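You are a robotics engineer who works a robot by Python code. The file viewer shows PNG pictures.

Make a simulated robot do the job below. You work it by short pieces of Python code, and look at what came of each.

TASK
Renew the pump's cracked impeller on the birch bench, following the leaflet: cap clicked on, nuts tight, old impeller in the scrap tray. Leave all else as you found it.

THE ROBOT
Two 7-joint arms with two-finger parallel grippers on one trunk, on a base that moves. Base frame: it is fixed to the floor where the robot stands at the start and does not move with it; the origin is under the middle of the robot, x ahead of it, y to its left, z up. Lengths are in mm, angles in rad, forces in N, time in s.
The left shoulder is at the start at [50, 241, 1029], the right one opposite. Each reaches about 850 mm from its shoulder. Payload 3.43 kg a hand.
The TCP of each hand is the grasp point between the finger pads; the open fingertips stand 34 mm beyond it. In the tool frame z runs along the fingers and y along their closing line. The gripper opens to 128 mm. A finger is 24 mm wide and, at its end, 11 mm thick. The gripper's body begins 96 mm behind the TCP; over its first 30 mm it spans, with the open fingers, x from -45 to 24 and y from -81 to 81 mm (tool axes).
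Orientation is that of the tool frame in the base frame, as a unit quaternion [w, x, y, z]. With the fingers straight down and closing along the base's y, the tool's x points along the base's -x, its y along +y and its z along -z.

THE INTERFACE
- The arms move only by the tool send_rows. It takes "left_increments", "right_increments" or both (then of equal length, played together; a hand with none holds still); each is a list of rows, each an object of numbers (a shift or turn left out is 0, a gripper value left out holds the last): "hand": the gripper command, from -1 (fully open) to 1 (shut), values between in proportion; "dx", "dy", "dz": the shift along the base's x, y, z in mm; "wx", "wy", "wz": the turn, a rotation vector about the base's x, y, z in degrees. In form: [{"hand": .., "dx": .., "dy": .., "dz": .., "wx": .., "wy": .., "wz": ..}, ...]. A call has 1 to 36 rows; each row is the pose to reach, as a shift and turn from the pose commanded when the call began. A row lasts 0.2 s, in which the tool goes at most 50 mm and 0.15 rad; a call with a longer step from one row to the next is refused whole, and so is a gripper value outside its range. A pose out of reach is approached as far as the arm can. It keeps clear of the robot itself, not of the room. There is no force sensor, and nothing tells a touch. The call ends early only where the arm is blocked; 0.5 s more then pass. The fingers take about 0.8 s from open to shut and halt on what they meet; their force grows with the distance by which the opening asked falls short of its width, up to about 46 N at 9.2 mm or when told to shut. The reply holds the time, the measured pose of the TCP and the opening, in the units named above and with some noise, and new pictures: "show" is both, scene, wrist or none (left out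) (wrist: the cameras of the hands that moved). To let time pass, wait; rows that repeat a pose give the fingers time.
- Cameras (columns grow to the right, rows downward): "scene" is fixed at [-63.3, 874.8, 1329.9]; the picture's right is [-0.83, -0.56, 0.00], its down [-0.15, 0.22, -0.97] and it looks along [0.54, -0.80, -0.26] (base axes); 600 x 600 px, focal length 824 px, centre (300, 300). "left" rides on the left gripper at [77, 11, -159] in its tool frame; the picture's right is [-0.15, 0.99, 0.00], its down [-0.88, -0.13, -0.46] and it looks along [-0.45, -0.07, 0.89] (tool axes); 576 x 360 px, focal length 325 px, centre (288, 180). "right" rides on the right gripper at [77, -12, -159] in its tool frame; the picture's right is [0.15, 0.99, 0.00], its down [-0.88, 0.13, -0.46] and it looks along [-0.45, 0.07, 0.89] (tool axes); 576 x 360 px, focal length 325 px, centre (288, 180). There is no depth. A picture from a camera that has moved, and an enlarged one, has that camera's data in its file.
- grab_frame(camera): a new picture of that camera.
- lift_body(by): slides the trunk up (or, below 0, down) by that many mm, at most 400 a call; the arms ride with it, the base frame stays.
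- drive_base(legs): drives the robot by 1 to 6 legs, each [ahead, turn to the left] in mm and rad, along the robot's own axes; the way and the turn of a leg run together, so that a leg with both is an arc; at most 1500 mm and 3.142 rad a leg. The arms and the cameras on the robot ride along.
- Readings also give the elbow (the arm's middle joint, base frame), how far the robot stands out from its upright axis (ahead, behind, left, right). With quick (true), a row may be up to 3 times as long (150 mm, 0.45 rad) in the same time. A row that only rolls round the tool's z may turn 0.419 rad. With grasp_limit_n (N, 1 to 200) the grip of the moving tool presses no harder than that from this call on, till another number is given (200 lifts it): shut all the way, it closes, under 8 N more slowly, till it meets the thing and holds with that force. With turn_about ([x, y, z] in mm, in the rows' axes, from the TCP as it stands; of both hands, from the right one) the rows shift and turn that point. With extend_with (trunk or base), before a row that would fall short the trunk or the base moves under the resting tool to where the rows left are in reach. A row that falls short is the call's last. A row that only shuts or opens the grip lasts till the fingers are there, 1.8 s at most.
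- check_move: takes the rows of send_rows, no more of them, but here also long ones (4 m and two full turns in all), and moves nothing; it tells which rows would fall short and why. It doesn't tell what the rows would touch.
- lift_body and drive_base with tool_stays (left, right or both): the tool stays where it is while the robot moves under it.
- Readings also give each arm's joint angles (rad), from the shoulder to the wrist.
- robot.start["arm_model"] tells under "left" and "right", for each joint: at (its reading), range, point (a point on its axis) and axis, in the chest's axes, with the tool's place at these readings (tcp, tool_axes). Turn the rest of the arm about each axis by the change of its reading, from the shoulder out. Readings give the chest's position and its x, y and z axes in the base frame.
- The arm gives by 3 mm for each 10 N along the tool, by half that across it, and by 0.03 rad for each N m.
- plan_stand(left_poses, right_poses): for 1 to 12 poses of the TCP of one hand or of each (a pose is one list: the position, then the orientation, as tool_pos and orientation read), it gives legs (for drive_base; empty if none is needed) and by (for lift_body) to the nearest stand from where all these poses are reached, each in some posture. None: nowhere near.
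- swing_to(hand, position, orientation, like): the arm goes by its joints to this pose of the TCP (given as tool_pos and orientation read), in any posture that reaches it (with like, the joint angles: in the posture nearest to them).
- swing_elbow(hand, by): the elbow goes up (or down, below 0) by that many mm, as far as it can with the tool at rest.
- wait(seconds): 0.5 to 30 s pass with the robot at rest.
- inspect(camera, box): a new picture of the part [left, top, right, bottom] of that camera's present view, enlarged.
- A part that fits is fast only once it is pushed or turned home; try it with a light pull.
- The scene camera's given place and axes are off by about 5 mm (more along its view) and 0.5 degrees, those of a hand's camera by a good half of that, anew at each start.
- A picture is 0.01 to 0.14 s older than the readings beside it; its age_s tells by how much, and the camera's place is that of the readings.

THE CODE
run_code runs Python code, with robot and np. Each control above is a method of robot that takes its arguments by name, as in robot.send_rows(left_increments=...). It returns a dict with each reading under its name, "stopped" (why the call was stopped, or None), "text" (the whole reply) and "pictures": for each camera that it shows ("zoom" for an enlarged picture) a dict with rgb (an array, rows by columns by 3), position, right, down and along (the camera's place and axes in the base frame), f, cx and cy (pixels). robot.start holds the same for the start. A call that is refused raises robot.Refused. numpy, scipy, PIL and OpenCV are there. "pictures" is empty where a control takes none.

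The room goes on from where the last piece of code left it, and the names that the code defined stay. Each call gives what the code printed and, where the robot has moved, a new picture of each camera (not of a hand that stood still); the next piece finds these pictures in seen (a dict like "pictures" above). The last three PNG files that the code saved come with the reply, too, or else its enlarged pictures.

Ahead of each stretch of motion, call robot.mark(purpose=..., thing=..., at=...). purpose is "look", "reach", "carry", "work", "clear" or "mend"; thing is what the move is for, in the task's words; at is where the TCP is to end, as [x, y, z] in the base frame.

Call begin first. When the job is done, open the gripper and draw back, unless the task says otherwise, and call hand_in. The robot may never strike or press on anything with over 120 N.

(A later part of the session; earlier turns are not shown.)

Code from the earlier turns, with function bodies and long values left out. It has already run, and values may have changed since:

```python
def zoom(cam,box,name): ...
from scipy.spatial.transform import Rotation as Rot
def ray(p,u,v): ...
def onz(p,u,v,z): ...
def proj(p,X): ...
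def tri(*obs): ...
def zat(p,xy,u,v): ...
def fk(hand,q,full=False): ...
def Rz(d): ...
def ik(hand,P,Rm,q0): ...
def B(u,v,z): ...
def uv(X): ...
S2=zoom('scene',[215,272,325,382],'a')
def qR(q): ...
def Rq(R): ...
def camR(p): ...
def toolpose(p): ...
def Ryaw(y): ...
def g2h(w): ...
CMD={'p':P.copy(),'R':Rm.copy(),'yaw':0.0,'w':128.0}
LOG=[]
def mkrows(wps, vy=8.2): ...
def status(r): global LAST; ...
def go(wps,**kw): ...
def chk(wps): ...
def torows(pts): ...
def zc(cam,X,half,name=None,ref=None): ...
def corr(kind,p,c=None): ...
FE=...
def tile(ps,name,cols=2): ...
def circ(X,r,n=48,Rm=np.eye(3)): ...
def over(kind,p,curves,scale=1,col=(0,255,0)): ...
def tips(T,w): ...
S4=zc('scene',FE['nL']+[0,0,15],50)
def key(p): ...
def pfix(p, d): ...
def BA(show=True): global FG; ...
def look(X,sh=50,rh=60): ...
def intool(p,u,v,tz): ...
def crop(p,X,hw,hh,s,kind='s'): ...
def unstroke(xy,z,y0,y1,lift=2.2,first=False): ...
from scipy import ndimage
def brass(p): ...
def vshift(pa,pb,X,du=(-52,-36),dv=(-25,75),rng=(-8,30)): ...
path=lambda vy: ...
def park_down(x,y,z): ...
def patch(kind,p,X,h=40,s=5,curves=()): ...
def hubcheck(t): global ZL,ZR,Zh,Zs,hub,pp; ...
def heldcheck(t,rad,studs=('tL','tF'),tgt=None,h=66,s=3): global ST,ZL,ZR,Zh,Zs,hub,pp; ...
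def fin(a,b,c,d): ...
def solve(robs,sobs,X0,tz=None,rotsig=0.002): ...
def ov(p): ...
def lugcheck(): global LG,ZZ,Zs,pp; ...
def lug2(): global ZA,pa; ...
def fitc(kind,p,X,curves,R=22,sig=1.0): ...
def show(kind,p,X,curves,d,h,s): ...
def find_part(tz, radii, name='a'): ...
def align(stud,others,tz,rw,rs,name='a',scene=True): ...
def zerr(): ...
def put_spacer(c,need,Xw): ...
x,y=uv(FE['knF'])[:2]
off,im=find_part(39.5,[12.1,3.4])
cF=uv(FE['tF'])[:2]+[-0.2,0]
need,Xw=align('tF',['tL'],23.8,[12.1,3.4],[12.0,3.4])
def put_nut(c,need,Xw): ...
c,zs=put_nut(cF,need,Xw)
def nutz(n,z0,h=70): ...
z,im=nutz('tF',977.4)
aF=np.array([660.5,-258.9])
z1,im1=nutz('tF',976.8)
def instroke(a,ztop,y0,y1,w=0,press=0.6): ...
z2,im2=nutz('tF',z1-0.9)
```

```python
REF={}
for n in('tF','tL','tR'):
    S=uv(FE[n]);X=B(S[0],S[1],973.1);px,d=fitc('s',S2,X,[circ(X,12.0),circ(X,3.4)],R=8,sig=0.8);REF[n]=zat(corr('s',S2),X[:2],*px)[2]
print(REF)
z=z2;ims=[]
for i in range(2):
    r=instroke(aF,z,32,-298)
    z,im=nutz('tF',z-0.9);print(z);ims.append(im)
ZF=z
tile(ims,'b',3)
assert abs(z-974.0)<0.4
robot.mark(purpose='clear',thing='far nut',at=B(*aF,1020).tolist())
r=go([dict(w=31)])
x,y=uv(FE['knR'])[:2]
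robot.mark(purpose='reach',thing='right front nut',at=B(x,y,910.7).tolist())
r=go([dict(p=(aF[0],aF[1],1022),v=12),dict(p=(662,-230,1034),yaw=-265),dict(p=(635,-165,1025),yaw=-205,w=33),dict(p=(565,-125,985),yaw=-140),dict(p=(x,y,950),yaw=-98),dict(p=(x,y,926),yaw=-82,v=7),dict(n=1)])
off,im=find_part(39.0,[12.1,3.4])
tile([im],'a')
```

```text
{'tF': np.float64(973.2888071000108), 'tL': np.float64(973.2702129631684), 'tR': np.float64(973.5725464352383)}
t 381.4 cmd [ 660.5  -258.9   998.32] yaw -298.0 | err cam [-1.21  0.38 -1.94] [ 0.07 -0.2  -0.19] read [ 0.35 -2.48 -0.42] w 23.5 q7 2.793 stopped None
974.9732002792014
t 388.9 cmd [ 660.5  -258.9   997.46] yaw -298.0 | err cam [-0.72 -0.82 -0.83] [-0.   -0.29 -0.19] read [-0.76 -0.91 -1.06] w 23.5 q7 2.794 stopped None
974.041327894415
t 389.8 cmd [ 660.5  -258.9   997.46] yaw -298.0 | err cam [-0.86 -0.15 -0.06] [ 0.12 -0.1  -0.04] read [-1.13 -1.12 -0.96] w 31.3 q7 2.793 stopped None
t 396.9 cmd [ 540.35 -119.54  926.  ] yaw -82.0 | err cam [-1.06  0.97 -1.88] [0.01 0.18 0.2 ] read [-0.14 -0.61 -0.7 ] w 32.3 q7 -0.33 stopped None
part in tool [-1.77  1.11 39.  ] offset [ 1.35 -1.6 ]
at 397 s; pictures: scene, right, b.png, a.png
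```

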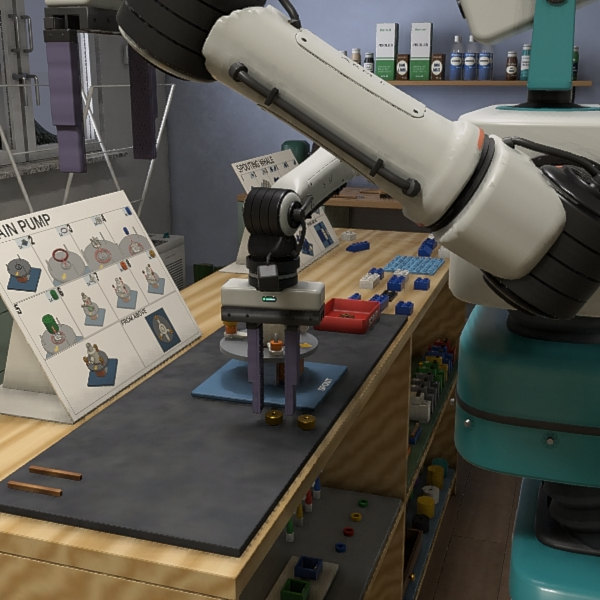

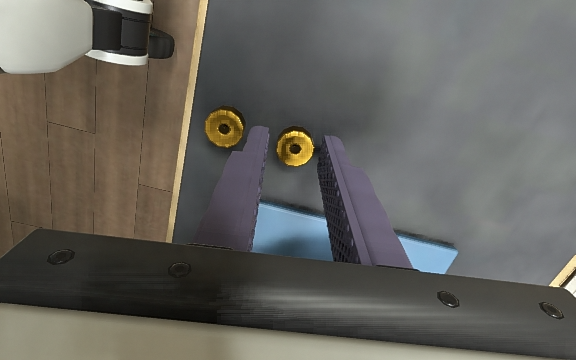

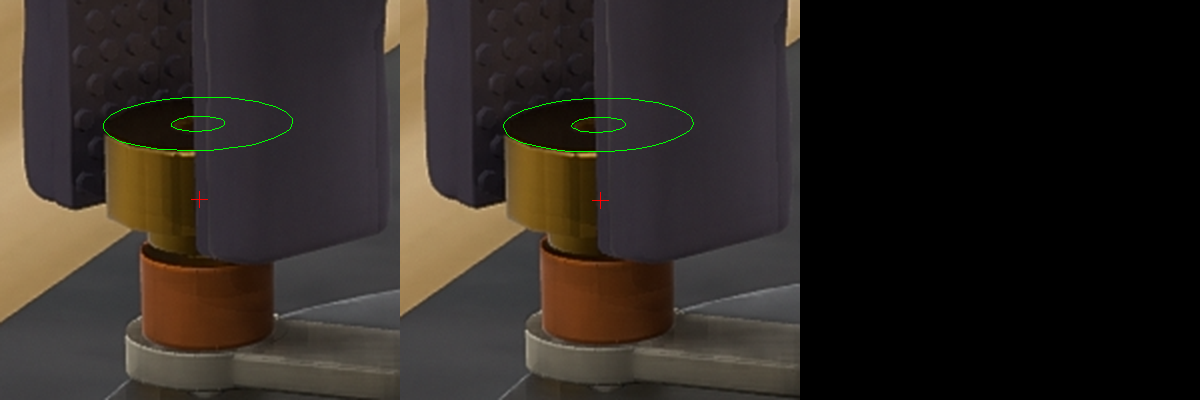

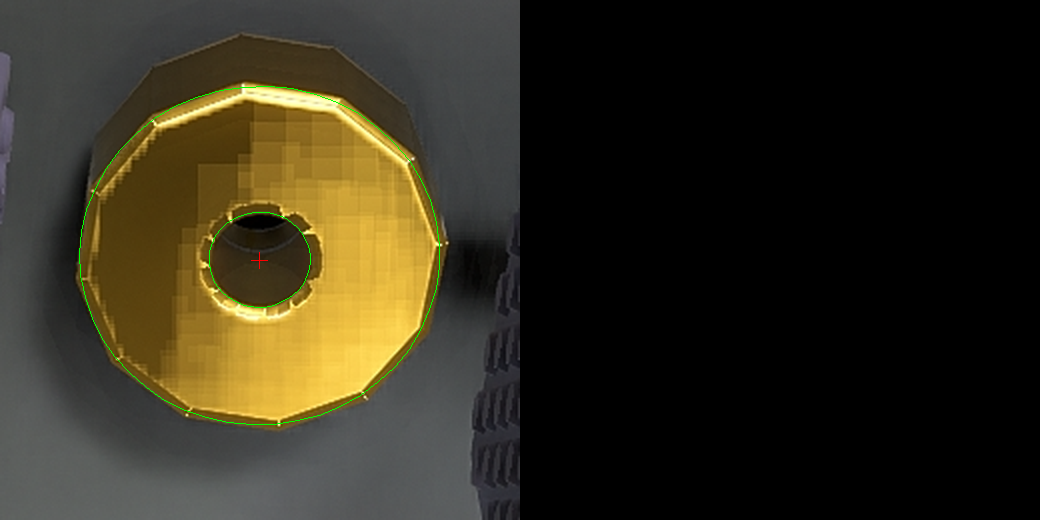

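```python
c=np.array([x,y])+0.85*off
r=go([dict(p=(c[0],c[1],915),v=5.5),dict(p=(c[0],c[1],910.7),v=2.5),dict(n=1),dict(w=0)])
cR=uv(FE['tR'])[:2]+[0.8,-0.1]
robot.mark(purpose='carry',thing='right front nut',at=B(*cR,1001).tolist())
r=go([dict(p=(c[0],c[1],938),v=14),dict(p=(533,-130,998),v=32),dict(p=(520,-195,1044),v=36),dict(p=(525,-275,1048),v=34),dict(p=(556,-310,1039),v=25),dict(p=(cR[0],cR[1],1026),v=10),dict(p=(cR[0],cR[1],1014.5),v=3.5),dict(n=2)])
need,Xw=align('tR',['tF'],23.7,[12.1,3.4],[12.0,3.4])
```

```text
t 398.8 cmd [ 541.49 -120.9   910.7 ] yaw -82.0 | err cam [ 0.02  0.81 -2.55] [0.   0.11 0.1 ] read [-0.6  -0.49 -2.8 ] w 23.0 q7 -0.33 stopped None
t 402.9 cmd [ 568.44 -312.44 1014.5 ] yaw -82.0 | err cam [-2.48  0.02  0.02] [0.01 0.16 0.04] read [-0.78 -0.76  0.3 ] w 23.0 q7 -0.874 stopped None
tool [ 566.49 -312.75 1014.23] vs cmd [-1.95 -0.31 -0.27] point [ 566.52 -312.72  991.51] in tool [ 0.03  0.15 22.72] res [-1.8 -0.5  1.3  0.2  1.4  0.7 -2. ]
need [1.12 0.38] top z 991.5061129427329
at 403 s; pictures: scene, right, a.png
```

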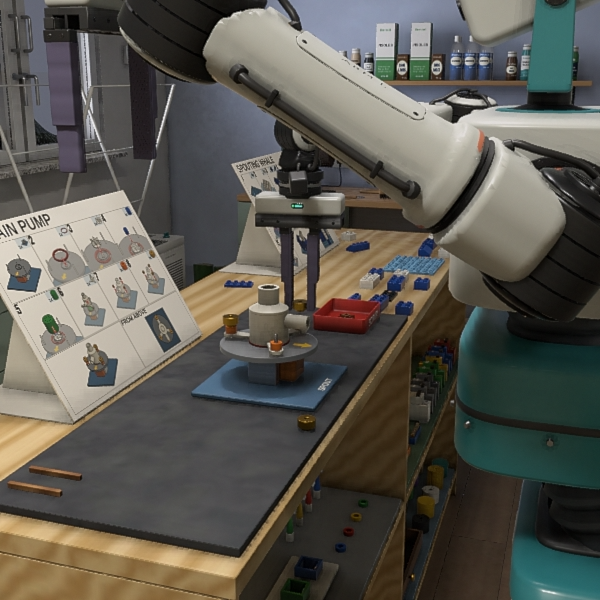

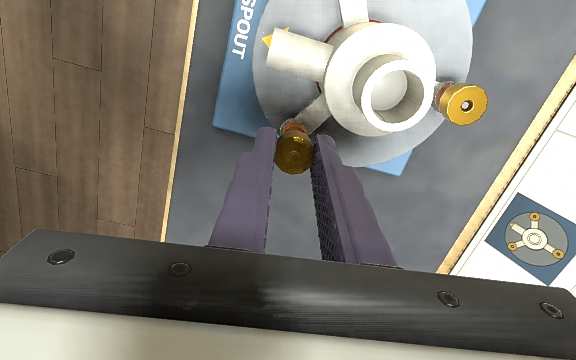

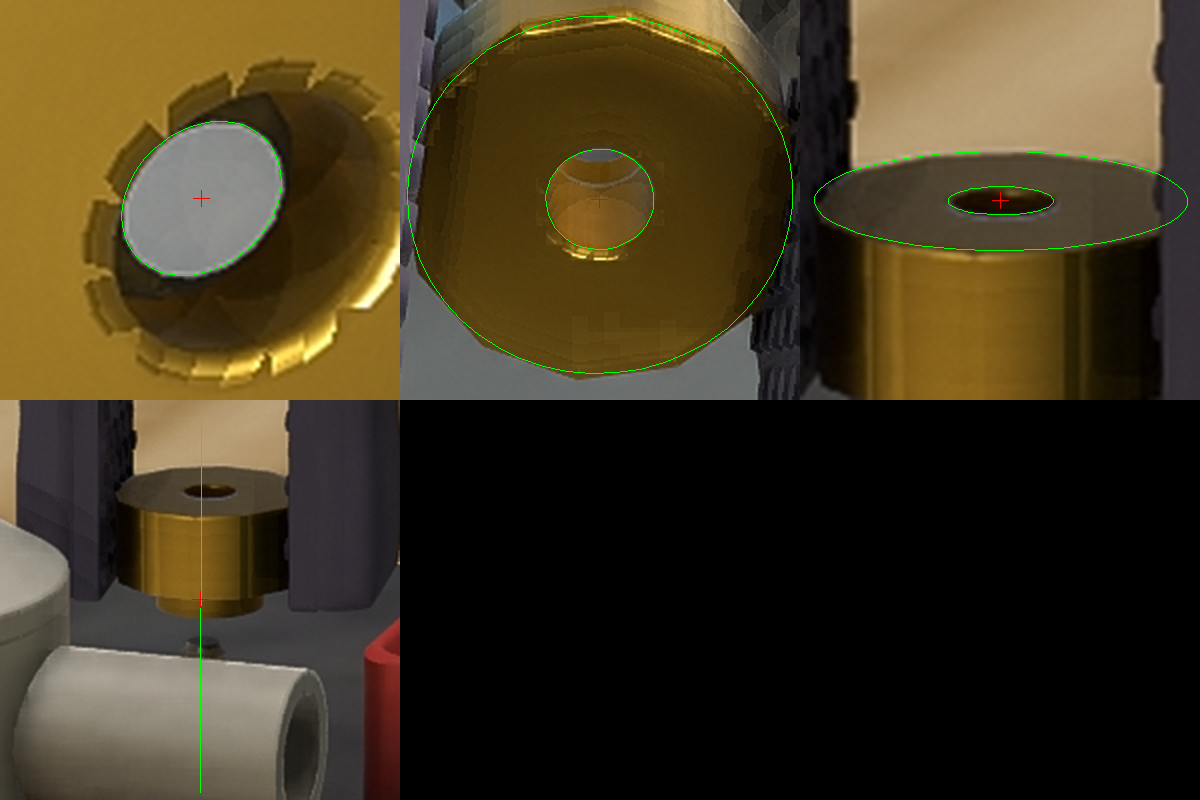

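```python
c,zs=put_nut(cR,need,Xw)
z,im=nutz('tR',977.6);print(z);ims=[im]
assert abs(z-977.65)<0.7
aR=np.array([568.2,-312.8])
robot.mark(purpose='work',thing='right front nut',at=B(*aR,997).tolist())
r=go([dict(p=(aR[0]+0.3,aR[1]+0.2,zs-2.3),yaw=-292,vy=23.5),dict(n=1)])
z1,im=nutz('tR',z-0.58);print(z1);ims.append(im)
assert z-z1>0.3
z=z1
for i in range(3):
    r=instroke(aR,z-0.3,35,-295)
    z1,im=nutz('tR',z-0.9);print(z1);ims.append(im)
    assert z-z1>0.5
    z=z1
ZR_=z
tile(ims,'b',3)
```

```text
t 404.6 cmd [ 569.44 -312.1  1007.  ] yaw -82.0 | err cam [-1.69  0.99  0.6 ] [0.1  0.21 0.01] read [-2.33 -0.12  1.8 ] w 23.0 q7 -0.873 stopped None
t 406.1 cmd [ 569.44 -312.1   998.89] yaw -82.0 | err cam [-1.31  0.29  0.72] [0.06 0.28 0.12] read [-1.23 -1.37  1.11] w 22.2 q7 -0.876 stopped None
977.5622406972282
t 408.3 cmd [ 568.5  -312.6   998.09] yaw -292.0 | err cam [-0.97  0.97  0.34] [ 0.04 -0.25  0.23] read [-0.99 -1.49 -0.19] w 22.1 q7 2.786 stopped None
977.0117000909777
t 416.0 cmd [ 568.2 -312.8  999.2] yaw -295.0 | err cam [-1.96  1.02  1.03] [-0.15 -0.3  -0.03] read [-1.39 -1.93 -0.2 ] w 23.3 q7 2.845 stopped None
973.3884203155637
t 423.6 cmd [ 568.2  -312.8   995.57] yaw -295.0 | err cam [-1.26  0.94  0.55] [ 0.15 -0.05 -0.11] read [-1.1  -1.28  0.33] w 23.3 q7 2.841 stopped None
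970.0984082740099
t 431.5 cmd [ 568.2  -312.8   992.28] yaw -295.0 | err cam [-0.02  0.24  0.57] [ 0.11 -0.01 -0.07] read [ 0.24 -0.94  1.22] w 21.9 q7 2.843 stopped None
970.2363162688365
Traceback (most recent call last):
  File "code99", line 14, in <module>
    assert z-z1>0.5
           ^^^^^^^^
AssertionError
at 431 s; pictures: scene, right, 879_zoom.png, 883_zoom.png, 887_zoom.png
```

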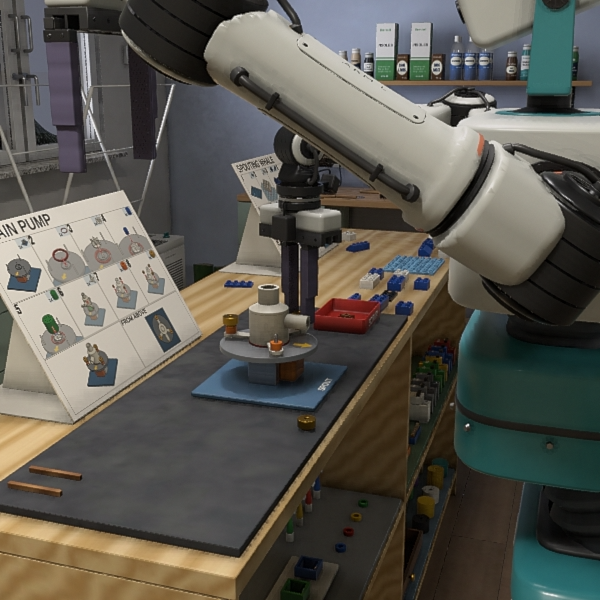

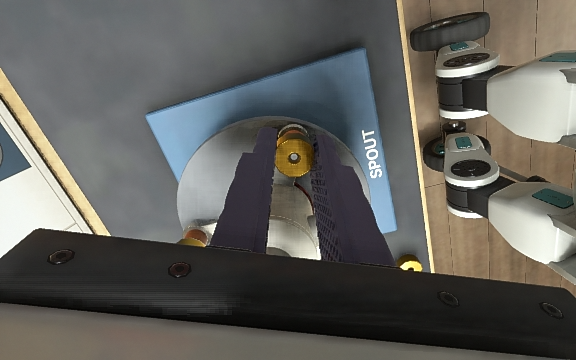

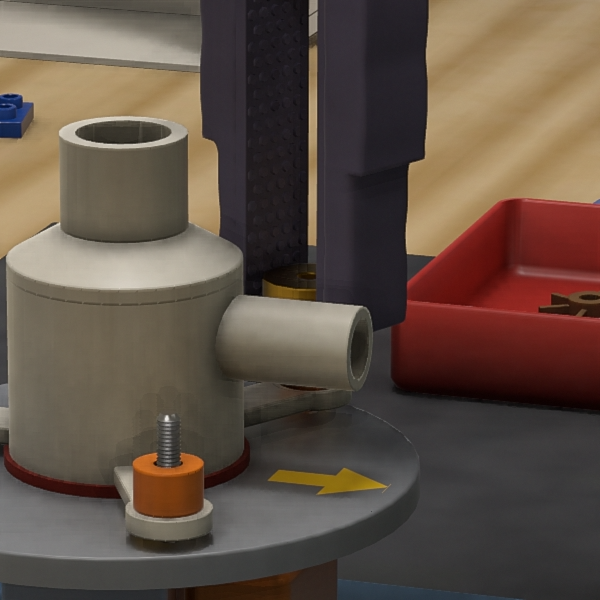

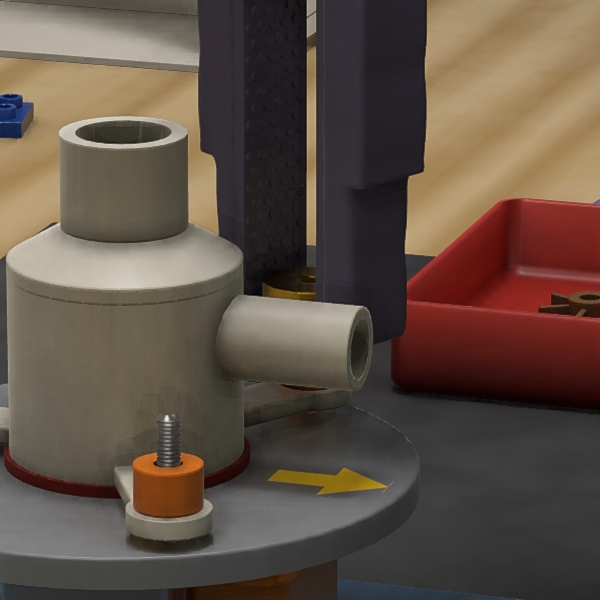

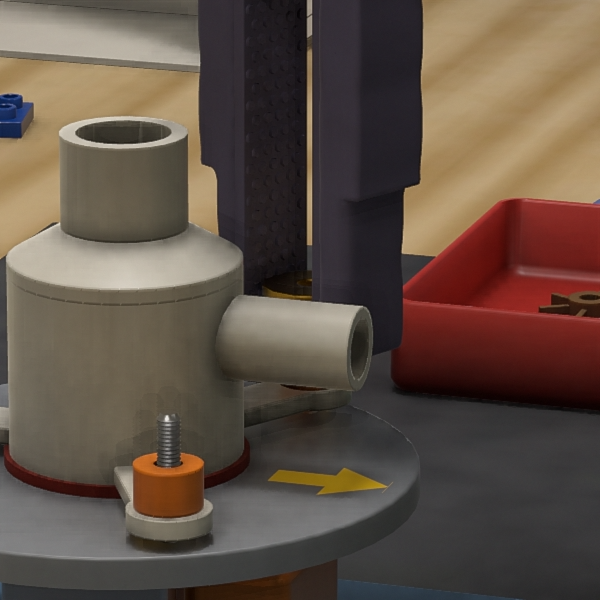

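```python
robot.mark(purpose='clear',thing='right front nut',at=B(*aR,1022).tolist())
r=go([dict(w=31)])
x,y=uv(FE['knL'])[:2]
robot.mark(purpose='reach',thing='left front nut',at=B(x,y,910.7).tolist())
r=go([dict(p=(aR[0],aR[1],1024),v=12),dict(p=(545,-305,1044),yaw=-265),dict(p=(515,-245,1044),yaw=-215,w=33),dict(p=(498,-145,995),yaw=-145),dict(p=(x,y,950),yaw=-98),dict(p=(x,y,926),yaw=-82,v=7),dict(n=1)])
off,im=find_part(39.0,[12.1,3.4])
Zs=zc('scene',FE['tR'],50);S=uv(FE['tR'])
tile([im]+[patch('s',p,B(S[0],S[1],973.57),h=65,s=4,curves=[circ(B(S[0],S[1],973.57),12),circ(B(S[0],S[1],973.57),3.4)])[0] for p in(Zs,S4)],'a',3)
```

```text
t 432.5 cmd [ 568.2  -312.8   992.28] yaw -295.0 | err cam [-1.63  0.09  1.18] [ 0.11 -0.04 -0.07] read [-1.57 -0.    0.12] w 31.4 q7 2.845 stopped None
t 439.5 cmd [ 494.53 -121.    926.  ] yaw -82.0 | err cam [-0.4  -0.44 -0.03] [ 0.    0.06 -0.19] read [ 0.21 -1.   -1.5 ] w 33.1 q7 -0.183 stopped None
part in tool [ 1.88 -0.15 39.  ] offset [-0.41  1.85]
at 440 s; pictures: scene, right, a.png
```

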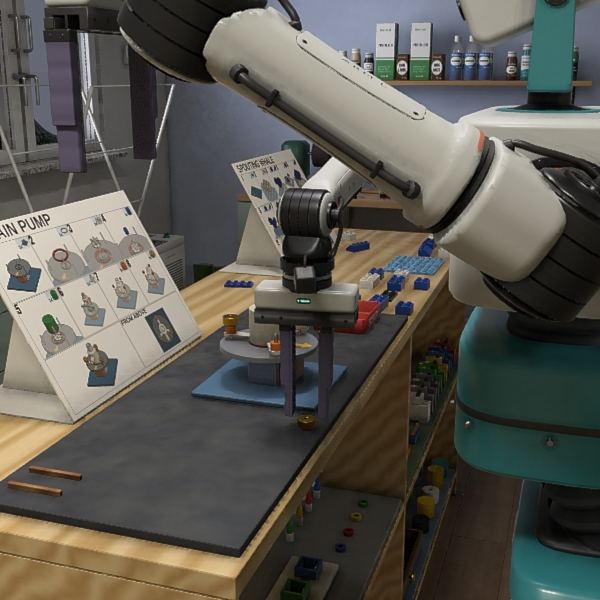

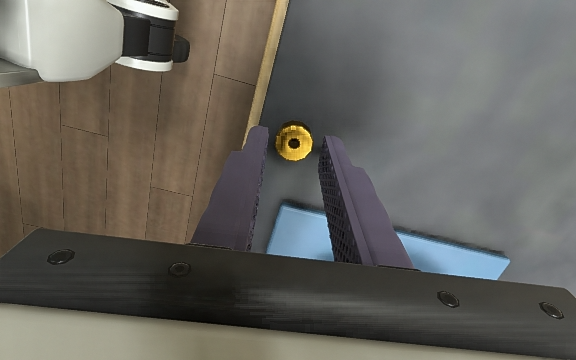

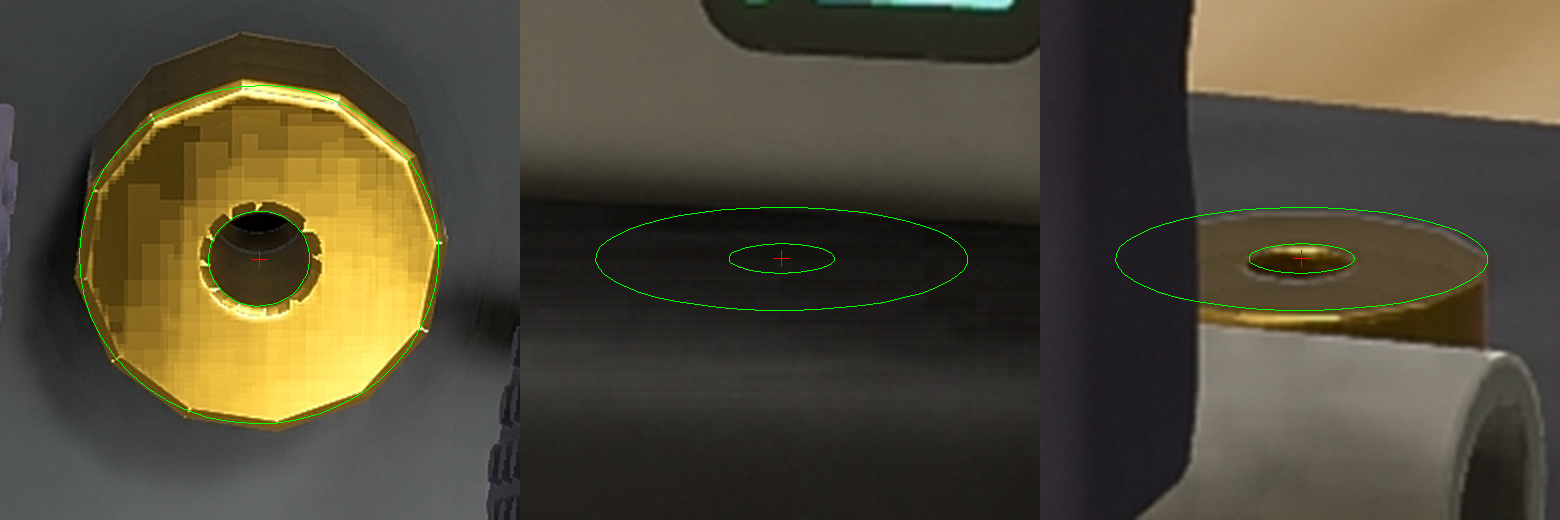

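```python
c=np.array([x,y])+0.85*off
r=go([dict(p=(c[0],c[1],915),v=5.5),dict(p=(c[0],c[1],910.7),v=2.5),dict(n=1),dict(w=0)])
cL=uv(FE['tL'])[:2]+[0.1,-0.6]
robot.mark(purpose='carry',thing='left front nut',at=B(*cL,1001).tolist())
r=go([dict(p=(c[0],c[1],938),v=14),dict(p=(503,-130,995),v=30),dict(p=(540,-172,1030),v=26),dict(p=(564,-201,1030),v=20),dict(p=(cL[0],cL[1],1024),v=6),dict(p=(cL[0],cL[1],1014.3),v=3.5),dict(n=2)])
T=toolpose(robot.grab_frame(camera='right')['pictures']['right'])
# the far stud's tip is hidden in its nut from here: use that nut's top instead
S=uv(FE['tF']);FE['nF2']=B(S[0],S[1],ZF-0.1)
p=zc('right',FE['nF2'],48);cv=[circ(FE['nF2'],12.1),circ(FE['nF2'],3.4)];px,d=fitc('r',p,FE['nF2'],cv,R=30);ims=[show('r',p,FE['nF2'],cv,d,100,2)];robs=[(p,FE['nF2'],*px)]
X=T[0]+T[1]@[0,0,23.5];p=zc('right',X,60);cv=[circ(X,12.1),circ(X,3.4)];px,d=fitc('r',p,X,cv,R=26);robs.append((p,None,*px));ims.append(show('r',p,X,cv,d,100,2))
ps=zc('scene',FE['tL'],50);pxs,d=fitc('s',ps,X,cv,R=12,sig=0.8);ims.append(show('s',ps,X,cv,d,66,3))
ims.append(patch('s',ps,FE['tL']+[0,0,6],h=100,s=2,curves=[[FE['tL']-[0,0,20],FE['tL']+[0,0,30]]])[0])
Xw,P=solve(robs,[(ps,*pxs)],X,tz=23.5);need=uv(FE['tL'])[:2]-Xw[:2];print(need)
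tile(ims,'a',3)
```

```text
t 441.3 cmd [ 494.18 -119.43  910.7 ] yaw -82.0 | err cam [ 0.35  0.03 -0.67] [-0.06  0.14 -0.18] read [-0.53 -0.9  -0.7 ] w 21.9 q7 -0.173 stopped None
t 444.6 cmd [ 567.79 -205.55 1014.3 ] yaw -82.0 | err cam [-0.31  0.67  0.06] [-0.06  0.07 -0.19] read [-0.3  -0.14 -1.8 ] w 21.9 q7 -0.59 stopped None
tool [ 567.14 -205.02 1013.11] vs cmd [-0.65  0.54 -1.19] point [ 567.13 -205.63  989.68] in tool [-0.59 -0.05 23.43] res [-1.1 -0.1  0.6 -0.   0.6  0.  -0.1]
[0.56 0.67]
at 445 s; pictures: scene, right, a.png
```

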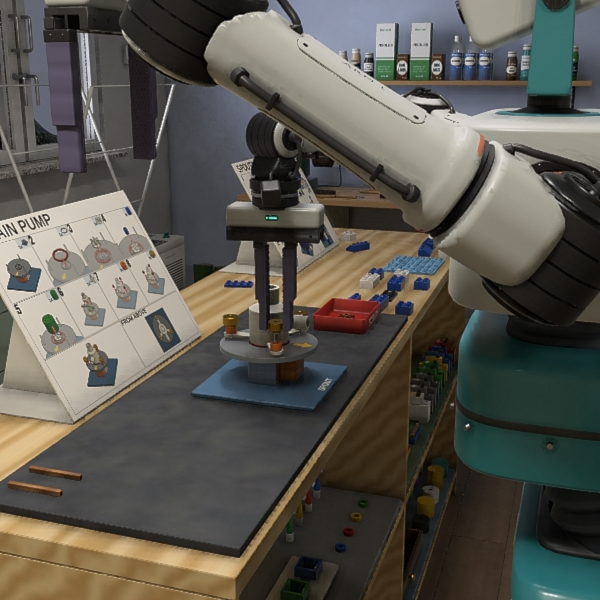

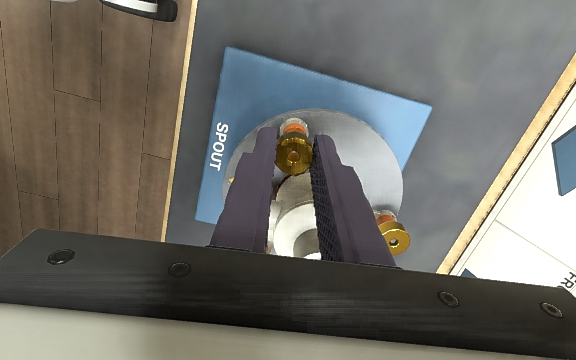

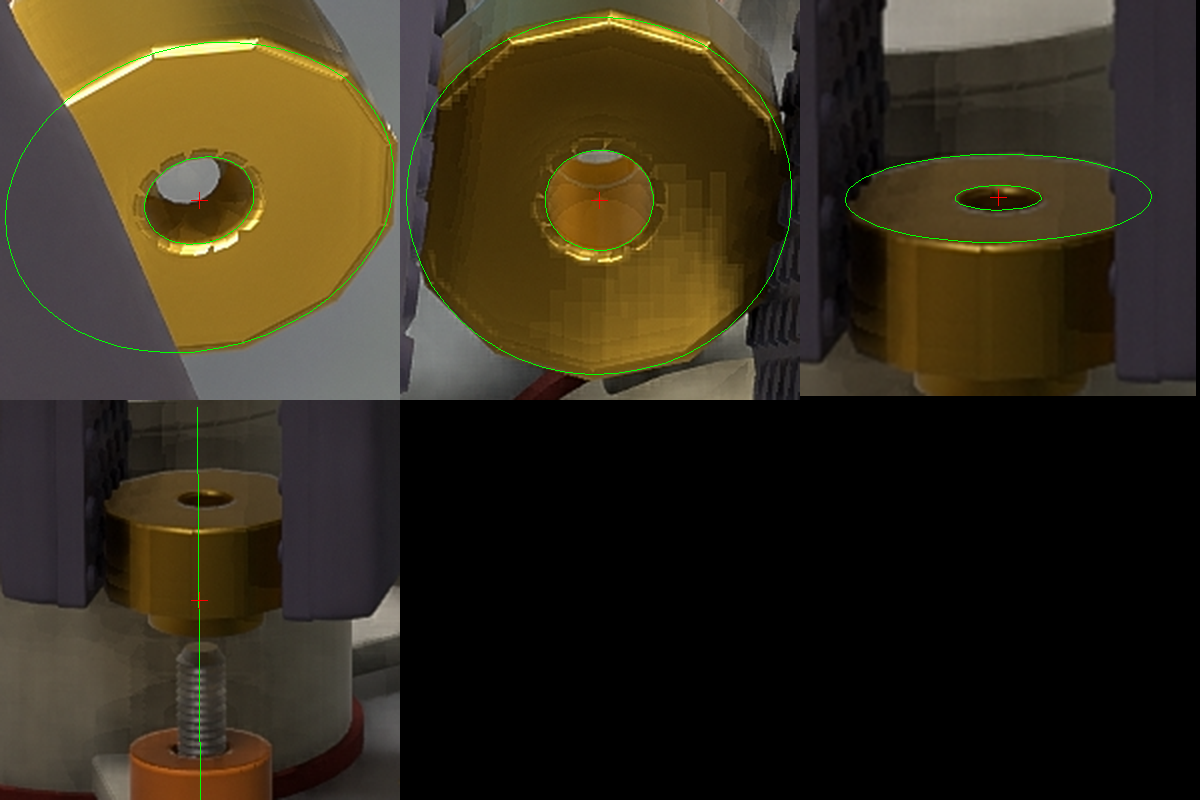

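```python
c,zs=put_nut(cL,need,Xw)
z,im=nutz('tL',977.3);print(z);ims=[im]
assert abs(z-977.35)<0.7
aL=np.array([567.9,-205.2])
robot.mark(purpose='work',thing='left front nut',at=B(*aL,997).tolist())
r=go([dict(p=(aL[0],aL[1]-0.5,zs-2.3),yaw=-285,vy=23.5),dict(n=1)])
z1,im=nutz('tL',z-0.56);print(z1);ims.append(im)
assert 0.3<z-z1<0.9
z=z1
for i in range(3):
    r=instroke(aL,z-0.3,45,-285)
    z1,im=nutz('tL',z-0.9);print(z1);ims.append(im)
    assert 0.5<z-z1<1.3
    z=z1
ZL_=z
tile(ims,'b',3)
```

```text
t 446.4 cmd [ 568.29 -204.95 1006.8 ] yaw -82.0 | err cam [-0.44  0.65  0.54] [-0.07  0.14 -0.12] read [ 0.28 -0.22  1.3 ] w 21.9 q7 -0.59 stopped None
t 447.4 cmd [ 568.29 -204.95 1000.52] yaw -82.0 | err cam [-1.12  0.78 -0.08] [ 0.1   0.08 -0.23] read [-0.41  1.02 -0.42] w 21.9 q7 -0.588 stopped None
977.3915271226019
t 449.7 cmd [ 567.9  -205.7   999.72] yaw -285.0 | err cam [-0.77 -0.95  1.22] [ 0.08 -0.22 -0.11] read [-1.51 -0.19  0.38] w 21.8 q7 2.937 stopped None
976.7980297476674
t 457.3 cmd [ 567.9  -205.2   998.98] yaw -285.0 | err cam [-0.94 -0.69  0.05] [-0.07 -0.13 -0.23] read [-0.92 -1.18  0.32] w 23.7 q7 2.943 stopped None
975.8650769927938
t 465.0 cmd [ 567.9  -205.2   998.05] yaw -285.0 | err cam [0.5  0.15 1.46] [-0.24 -0.18  0.1 ] read [ 0.08 -0.21  1.45] w 23.5 q7 2.941 stopped None
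974.9316711555175
t 472.5 cmd [ 567.9  -205.2   997.12] yaw -285.0 | err cam [-0.53  0.25  0.52] [ 0.12  0.21 -0.06] read [-1.57 -1.61  0.98] w 22.4 q7 2.936 stopped None
974.062190186055
at 472 s; pictures: scene, right, b.png
```

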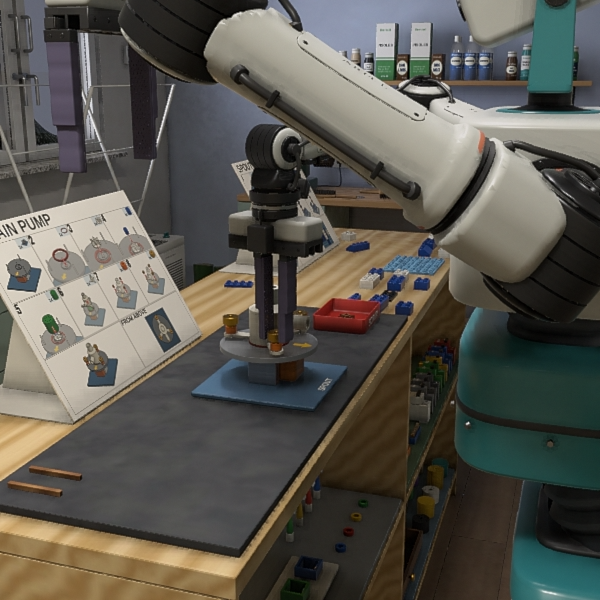

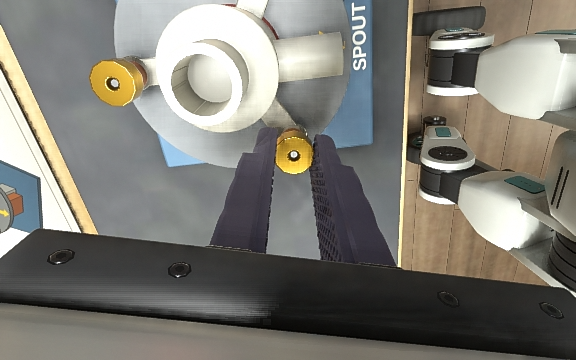

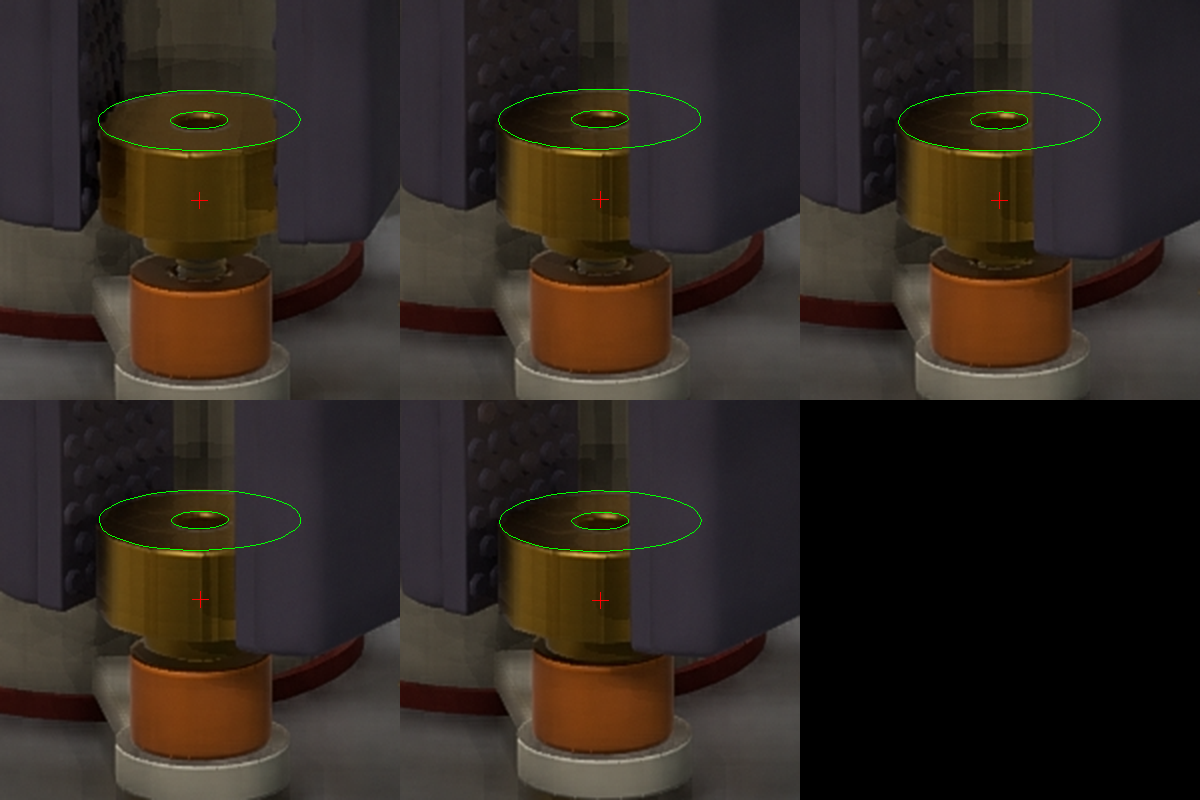

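```python
def poly(X,R,ph,Rm):
    out=[]
    for k in range(12):
        a,b=np.radians(ph+30*k),np.radians(ph+30*k+30)
        A=np.array([R*np.cos(a),R*np.sin(a),0]);Bq=np.array([R*np.cos(b),R*np.sin(b),0])
        out.append(X+(Rm@np.array([A+(Bq-A)*s for s in np.linspace(0.12,0.88,6)]).T).T)
    return out
def phase(tz=23.5):
    T=toolpose(robot.grab_frame(camera='right')['pictures']['right']);X=T[0]+T[1]@[0,0,tz]
    p=zc('right',X,60);px,d=fitc('r',p,X,[circ(X,12.1),circ(X,3.4)],R=22)
    q=corr('r',p);a=p['rgb'].astype(float)
    gx=ndimage.gaussian_filter(a,(1,1,0),order=(0,1,0));gy=ndimage.gaussian_filter(a,(1,1,0),order=(1,0,0));best=(-1,)
    for R in np.arange(11.7,12.7,0.1):
        for ph in np.arange(0,30,0.5):
            tot=0;cs=poly(X,R,ph,T[1]);pts=np.array([proj(q,c)+d for c in cs]);t=pts[:,-1]-pts[:,0];n=np.c_[t[:,1],-t[:,0]];n/=np.linalg.norm(n,axis=1)[:,None]
            n=np.repeat(n,6,0);pts=pts.reshape(-1,2);co=[pts[:,1],pts[:,0]]
            for k in range(3):
                g=ndimage.map_coordinates(gx[...,k],co,order=1)*n[:,0]+ndimage.map_coordinates(gy[...,k],co,order=1)*n[:,1];tot=tot+g*g
            s=(tot**0.25).mean()
            if s>best[0]: best=(s,R,ph)
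    return best[2],show('r',p,X,poly(X,best[1],best[2],T[1]),d,110,2)
def lag():
    l=LOG[-1];return np.mean([Rot.from_matrix(m@l[5].T).as_rotvec(degrees=True)[2] for m in(l[1],l[3])])
r=go([dict(w=30.5),dict(p=(aL[0],aL[1],997.4),yaw=45,vy=23.9),dict(w=0)])
ph,im=phase();ims=[im];print('phase',ph,'lag',lag())
r=go([dict(p=(aL[0],aL[1],996.6),yaw=-175,vy=22)])
ph,im=phase();ims.append(im);print('phase',ph,'lag',lag())
tile(ims,'a',3)
```

```text
t 476.8 cmd [ 567.9 -205.2  997.4] yaw 45.0 | err cam [-1.07  0.15  0.86] [ 0.05 -0.01  0.14] read [-0.58 -1.07 -0.8 ] w 23.4 q7 -2.803 stopped None
phase 24.5 lag 0.15807324238299986
t 479.3 cmd [ 567.9 -205.2  996.6] yaw -175.0 | err cam [-0.58  0.47 -0.85] [-0.07  0.02 -0.09] read [-1.13 -0.8  -0.5 ] w 23.4 q7 1.03 stopped None
phase 23.0 lag -0.11106613616602115
at 479 s; pictures: scene, right, a.png
```

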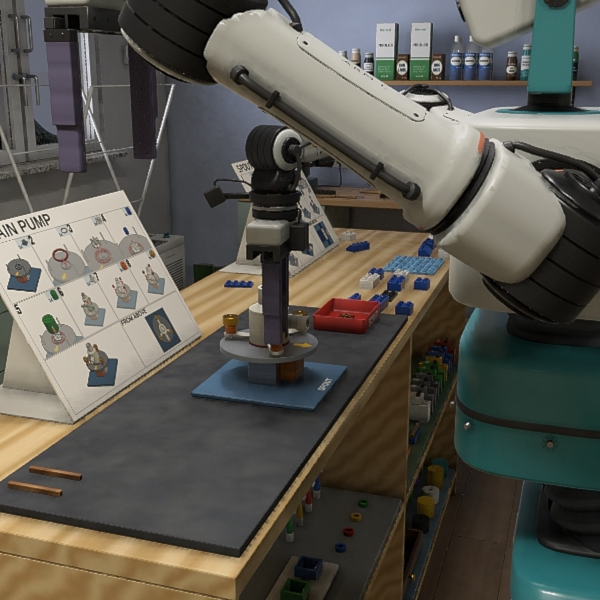

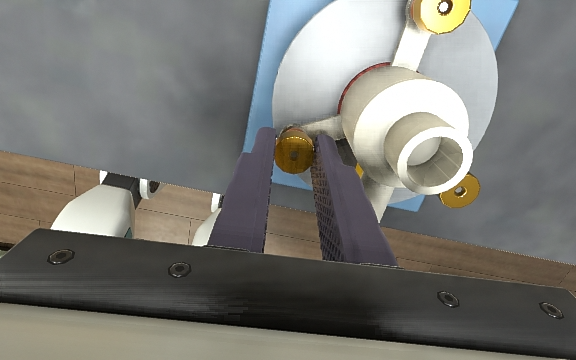

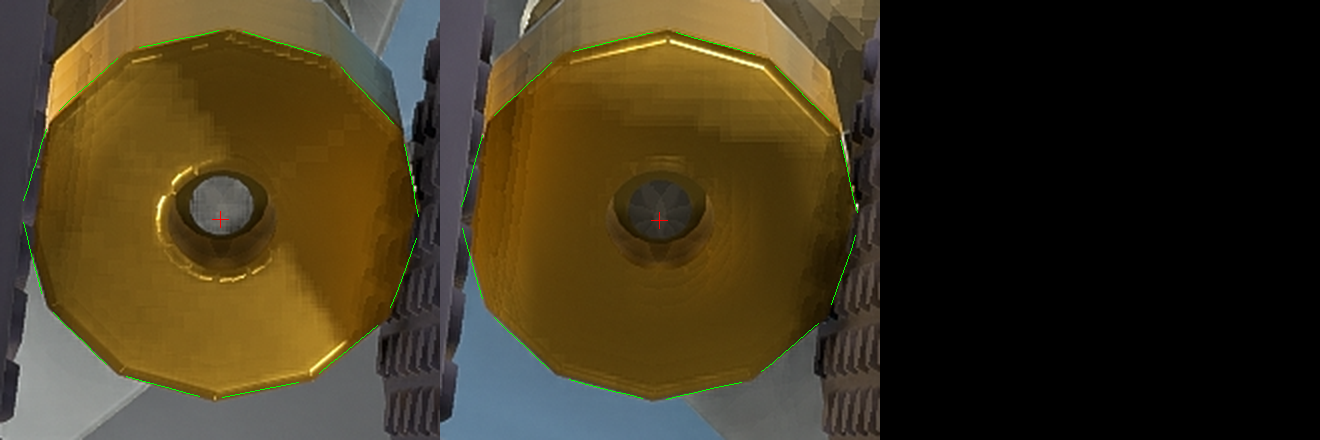

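```python
ims=[]
def tighten(a,z,ph,ylim,step=20):
    while CMD['yaw']-step>=ylim:
        go([dict(p=(a[0],a[1],z),yaw=CMD['yaw']-step,vy=10)])
        p1,im=phase();ims.append(im);slip=(ph-p1+5)%30-5;ph=p1
        print('   phase',p1,'slip',slip,'lag',round(lag(),2))
        if slip>6 or lag()>1.2: return True
    return False
t=tighten(aL,996.5,ph,-285)
tile(ims,'a',3)
```

```text
t 480.0 cmd [ 567.9 -205.2  996.5] yaw -195.0 | err cam [ 0.19 -0.98  0.01] [ 0.14  0.14 -0.13] read [-1.1  -0.71 -0.4 ] w 23.4 q7 1.379 stopped None
   phase 24.5 slip -1.5 lag -0.16
t 480.7 cmd [ 567.9 -205.2  996.5] yaw -215.0 | err cam [-0.53  0.66 -0.68] [-0.    0.1   0.04] read [-1.   -0.74 -0.5 ] w 23.4 q7 1.723 stopped None
   phase 24.0 slip 0.5 lag 0.02
t 481.4 cmd [ 567.9 -205.2  996.5] yaw -235.0 | err cam [-1.17  0.12 -1.16] [ 0.09  0.05 -0.13] read [-0.98 -0.64 -0.5 ] w 23.4 q7 2.073 stopped None
   phase 23.0 slip 1.0 lag -0.14
t 482.1 cmd [ 567.9 -205.2  996.5] yaw -255.0 | err cam [ 0.29  0.36 -0.48] [ 0.04  0.12 -0.01] read [-0.98 -0.64 -0.6 ] w 23.4 q7 2.419 stopped None
   phase 24.0 slip -1.0 lag 0.01
t 482.8 cmd [ 567.9 -205.2  996.5] yaw -275.0 | err cam [ 0.3   1.13 -0.54] [ 0.12 -0.04 -0.01] read [-0.88 -0.67 -0.6 ] w 23.4 q7 2.765 stopped None
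   phase 23.5 slip 0.5 lag 0.01
at 483 s; pictures: scene, right, a.png
```

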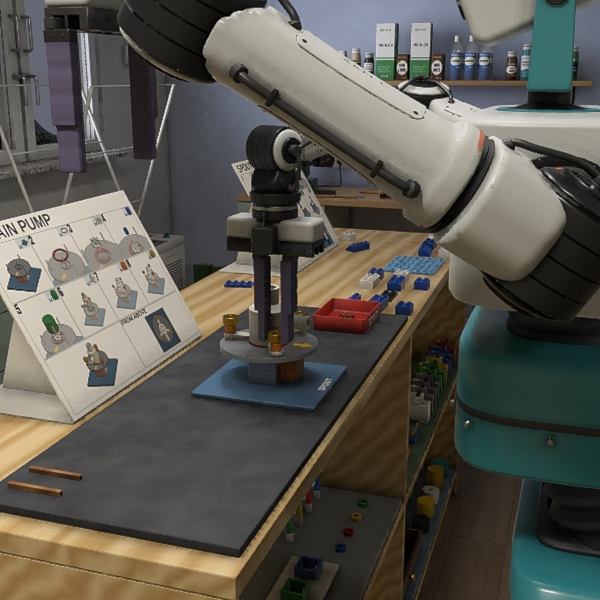

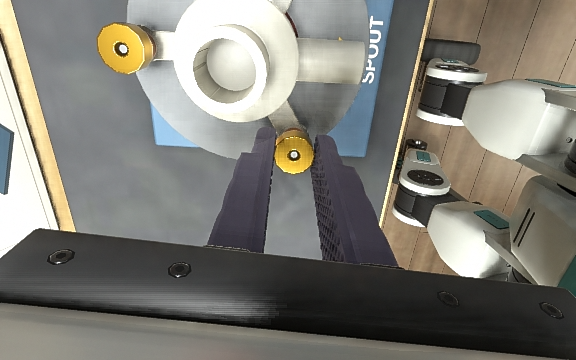

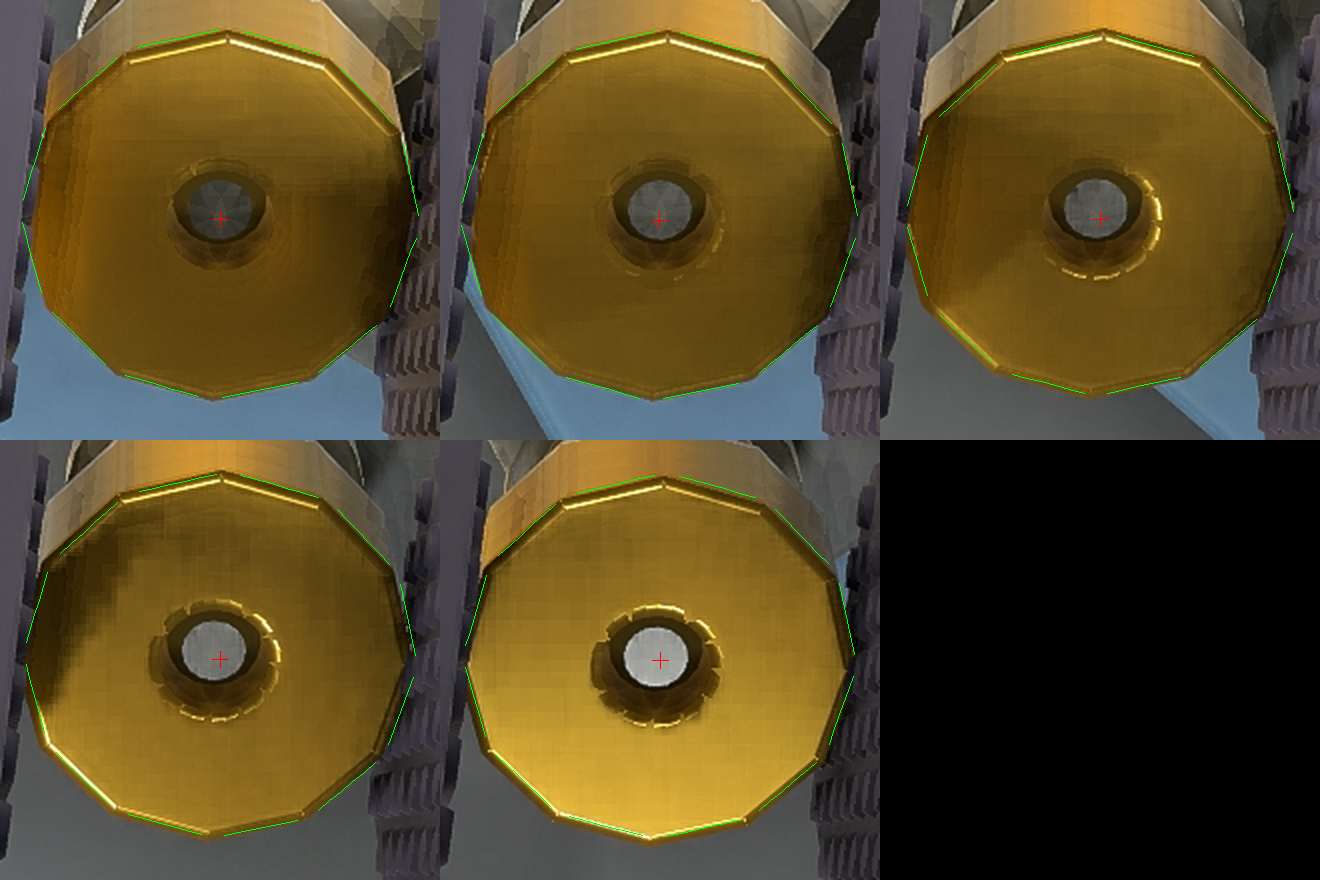

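```python
z,im=nutz('tL',973.2);print(z,REF)
Zs=zc('scene',FE['nL']+[0,0,15],50)
def cmpn(pa,pb,ns,name='b'):
    tile([patch('s',p,FE[n]-[0,0,13],h=100,s=2,curves=[circ(FE[n]+[0,0,2.1],12)])[0] for p in(pa,pb) for n in ns],name,len(ns))
ZA=zoom('scene',[215,272,325,382],'a')
cmpn(S2,ZA,['tF','tL','tR'])
```

```text
973.1666806986268 {'tF': np.float64(973.2888071000108), 'tL': np.float64(973.2702129631684), 'tR': np.float64(973.5725464352383)}
at 483 s; pictures: a.png, b.png
```

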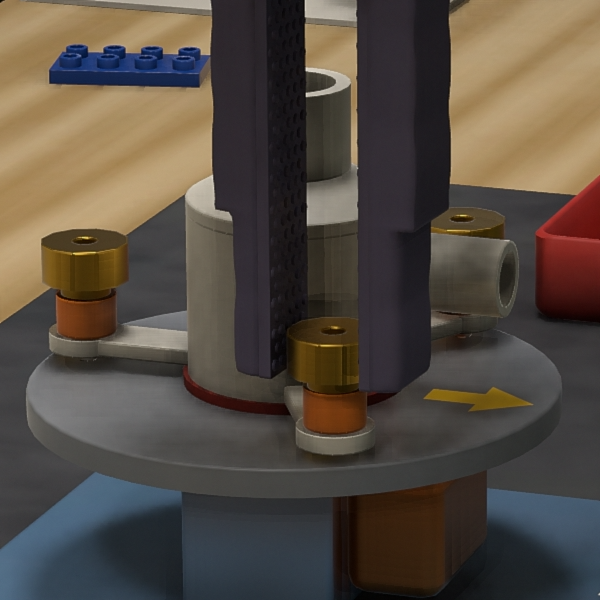

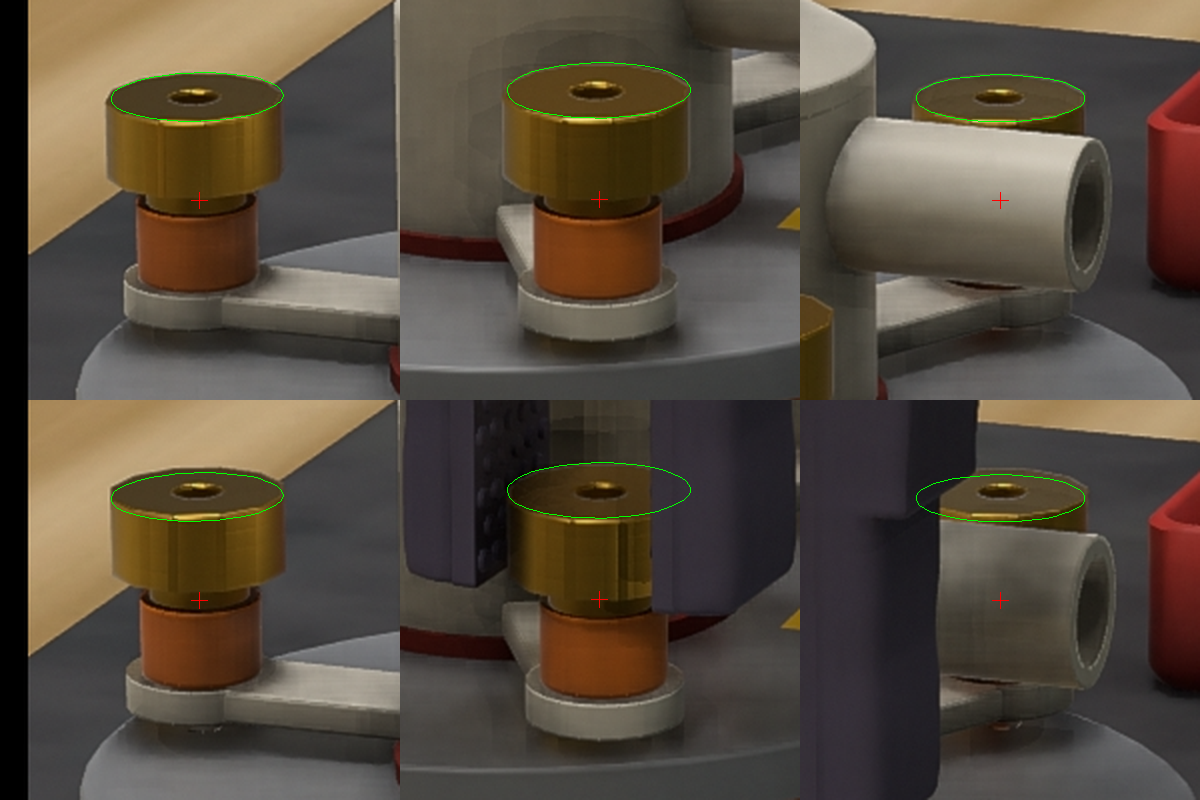

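```python
robot.mark(purpose='reach',thing='far nut',at=B(*aF,997.6).tolist())
r=go([dict(w=31),dict(yaw=-110,vy=23.9),dict(p=(aL[0],aL[1],1024),yaw=-85,v=10),dict(p=(600,-200,1034),yaw=-60),dict(p=(650,-225,1034),yaw=-25),dict(p=(aF[0],aF[1],1024),yaw=5),dict(p=(aF[0],aF[1],1002),yaw=30,v=7),dict(p=(aF[0],aF[1],997.6),yaw=32,v=3),dict(n=1)])
off,im=find_part(23.6,[12.1,3.4]);ims=[im]
assert np.linalg.norm(off)<2.5
robot.mark(purpose='work',thing='far nut',at=B(*aF,996.6).tolist())
aF2=aF+0.6*off
r=go([dict(p=(aF2[0],aF2[1],997.6),w=0,now=True),dict(n=4)])
ph,im=phase();ims.append(im);print('phase',ph)
r=go([dict(p=(aF2[0],aF2[1],996.8),yaw=-218,vy=22)])
p1,im=phase();ims.append(im);print('phase',p1,'lag',lag())
if abs((ph-p1+15)%30-15)<4: t=tighten(aF2,996.6,p1,-298)
tile(ims,'a',4)
```

```text
t 489.7 cmd [ 660.5 -258.9  997.6] yaw 32.0 | err cam [-0.96 -0.73 -0.25] [-0.08  0.17 -0.07] read [-1.38 -1.26 -0.5 ] w 30.5 q7 -2.927 stopped None
part in tool [-1.45  0.69 23.6 ] offset [0.86 1.35]
t 492.1 cmd [ 661.02 -258.09  997.6 ] yaw 32.0 | err cam [-1.08 -1.64 -0.5 ] [-0.01  0.19 -0.16] read [-1.81 -1.78 -1.4 ] w 22.5 q7 -2.925 stopped None
phase 23.5
t 495.1 cmd [ 661.02 -258.09  996.8 ] yaw -218.0 | err cam [ 1.03 -1.24 -1.33] [-0.14 -0.28 -0.07] read [-0.09 -1.96 -0.7 ] w 22.4 q7 1.435 stopped None
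phase 24.5 lag -0.041297931914898445
t 495.8 cmd [ 661.02 -258.09  996.6 ] yaw -238.0 | err cam [-0.24 -3.14 -0.07] [-0.1  -0.19 -0.15] read [-0.37 -2.19 -0.5 ] w 22.4 q7 1.78 stopped None
   phase 23.5 slip 1.0 lag -0.05
t 496.5 cmd [ 661.02 -258.09  996.6 ] yaw -258.0 | err cam [-0.35 -0.12 -2.18] [-0.25 -0.15 -0.06] read [-0.71 -2.3  -0.6 ] w 22.4 q7 2.131 stopped None
   phase 24.0 slip -0.5 lag -0.08
t 497.2 cmd [ 661.02 -258.09  996.6 ] yaw -278.0 | err cam [-0.78 -2.03 -0.41] [-0.23 -0.01  0.03] read [ 0.14 -2.23 -0.2 ] w 22.4 q7 2.478 stopped None
   phase 23.5 slip 0.5 lag 0.03
t 497.9 cmd [ 661.02 -258.09  996.6 ] yaw -298.0 | err cam [-1.52 -1.8  -1.76] [-0.27  0.05  0.03] read [-0.25 -2.12 -0.3 ] w 22.4 q7 2.82 stopped None
   phase 23.0 slip 0.5 lag 0.13
at 498 s; pictures: scene, right
```

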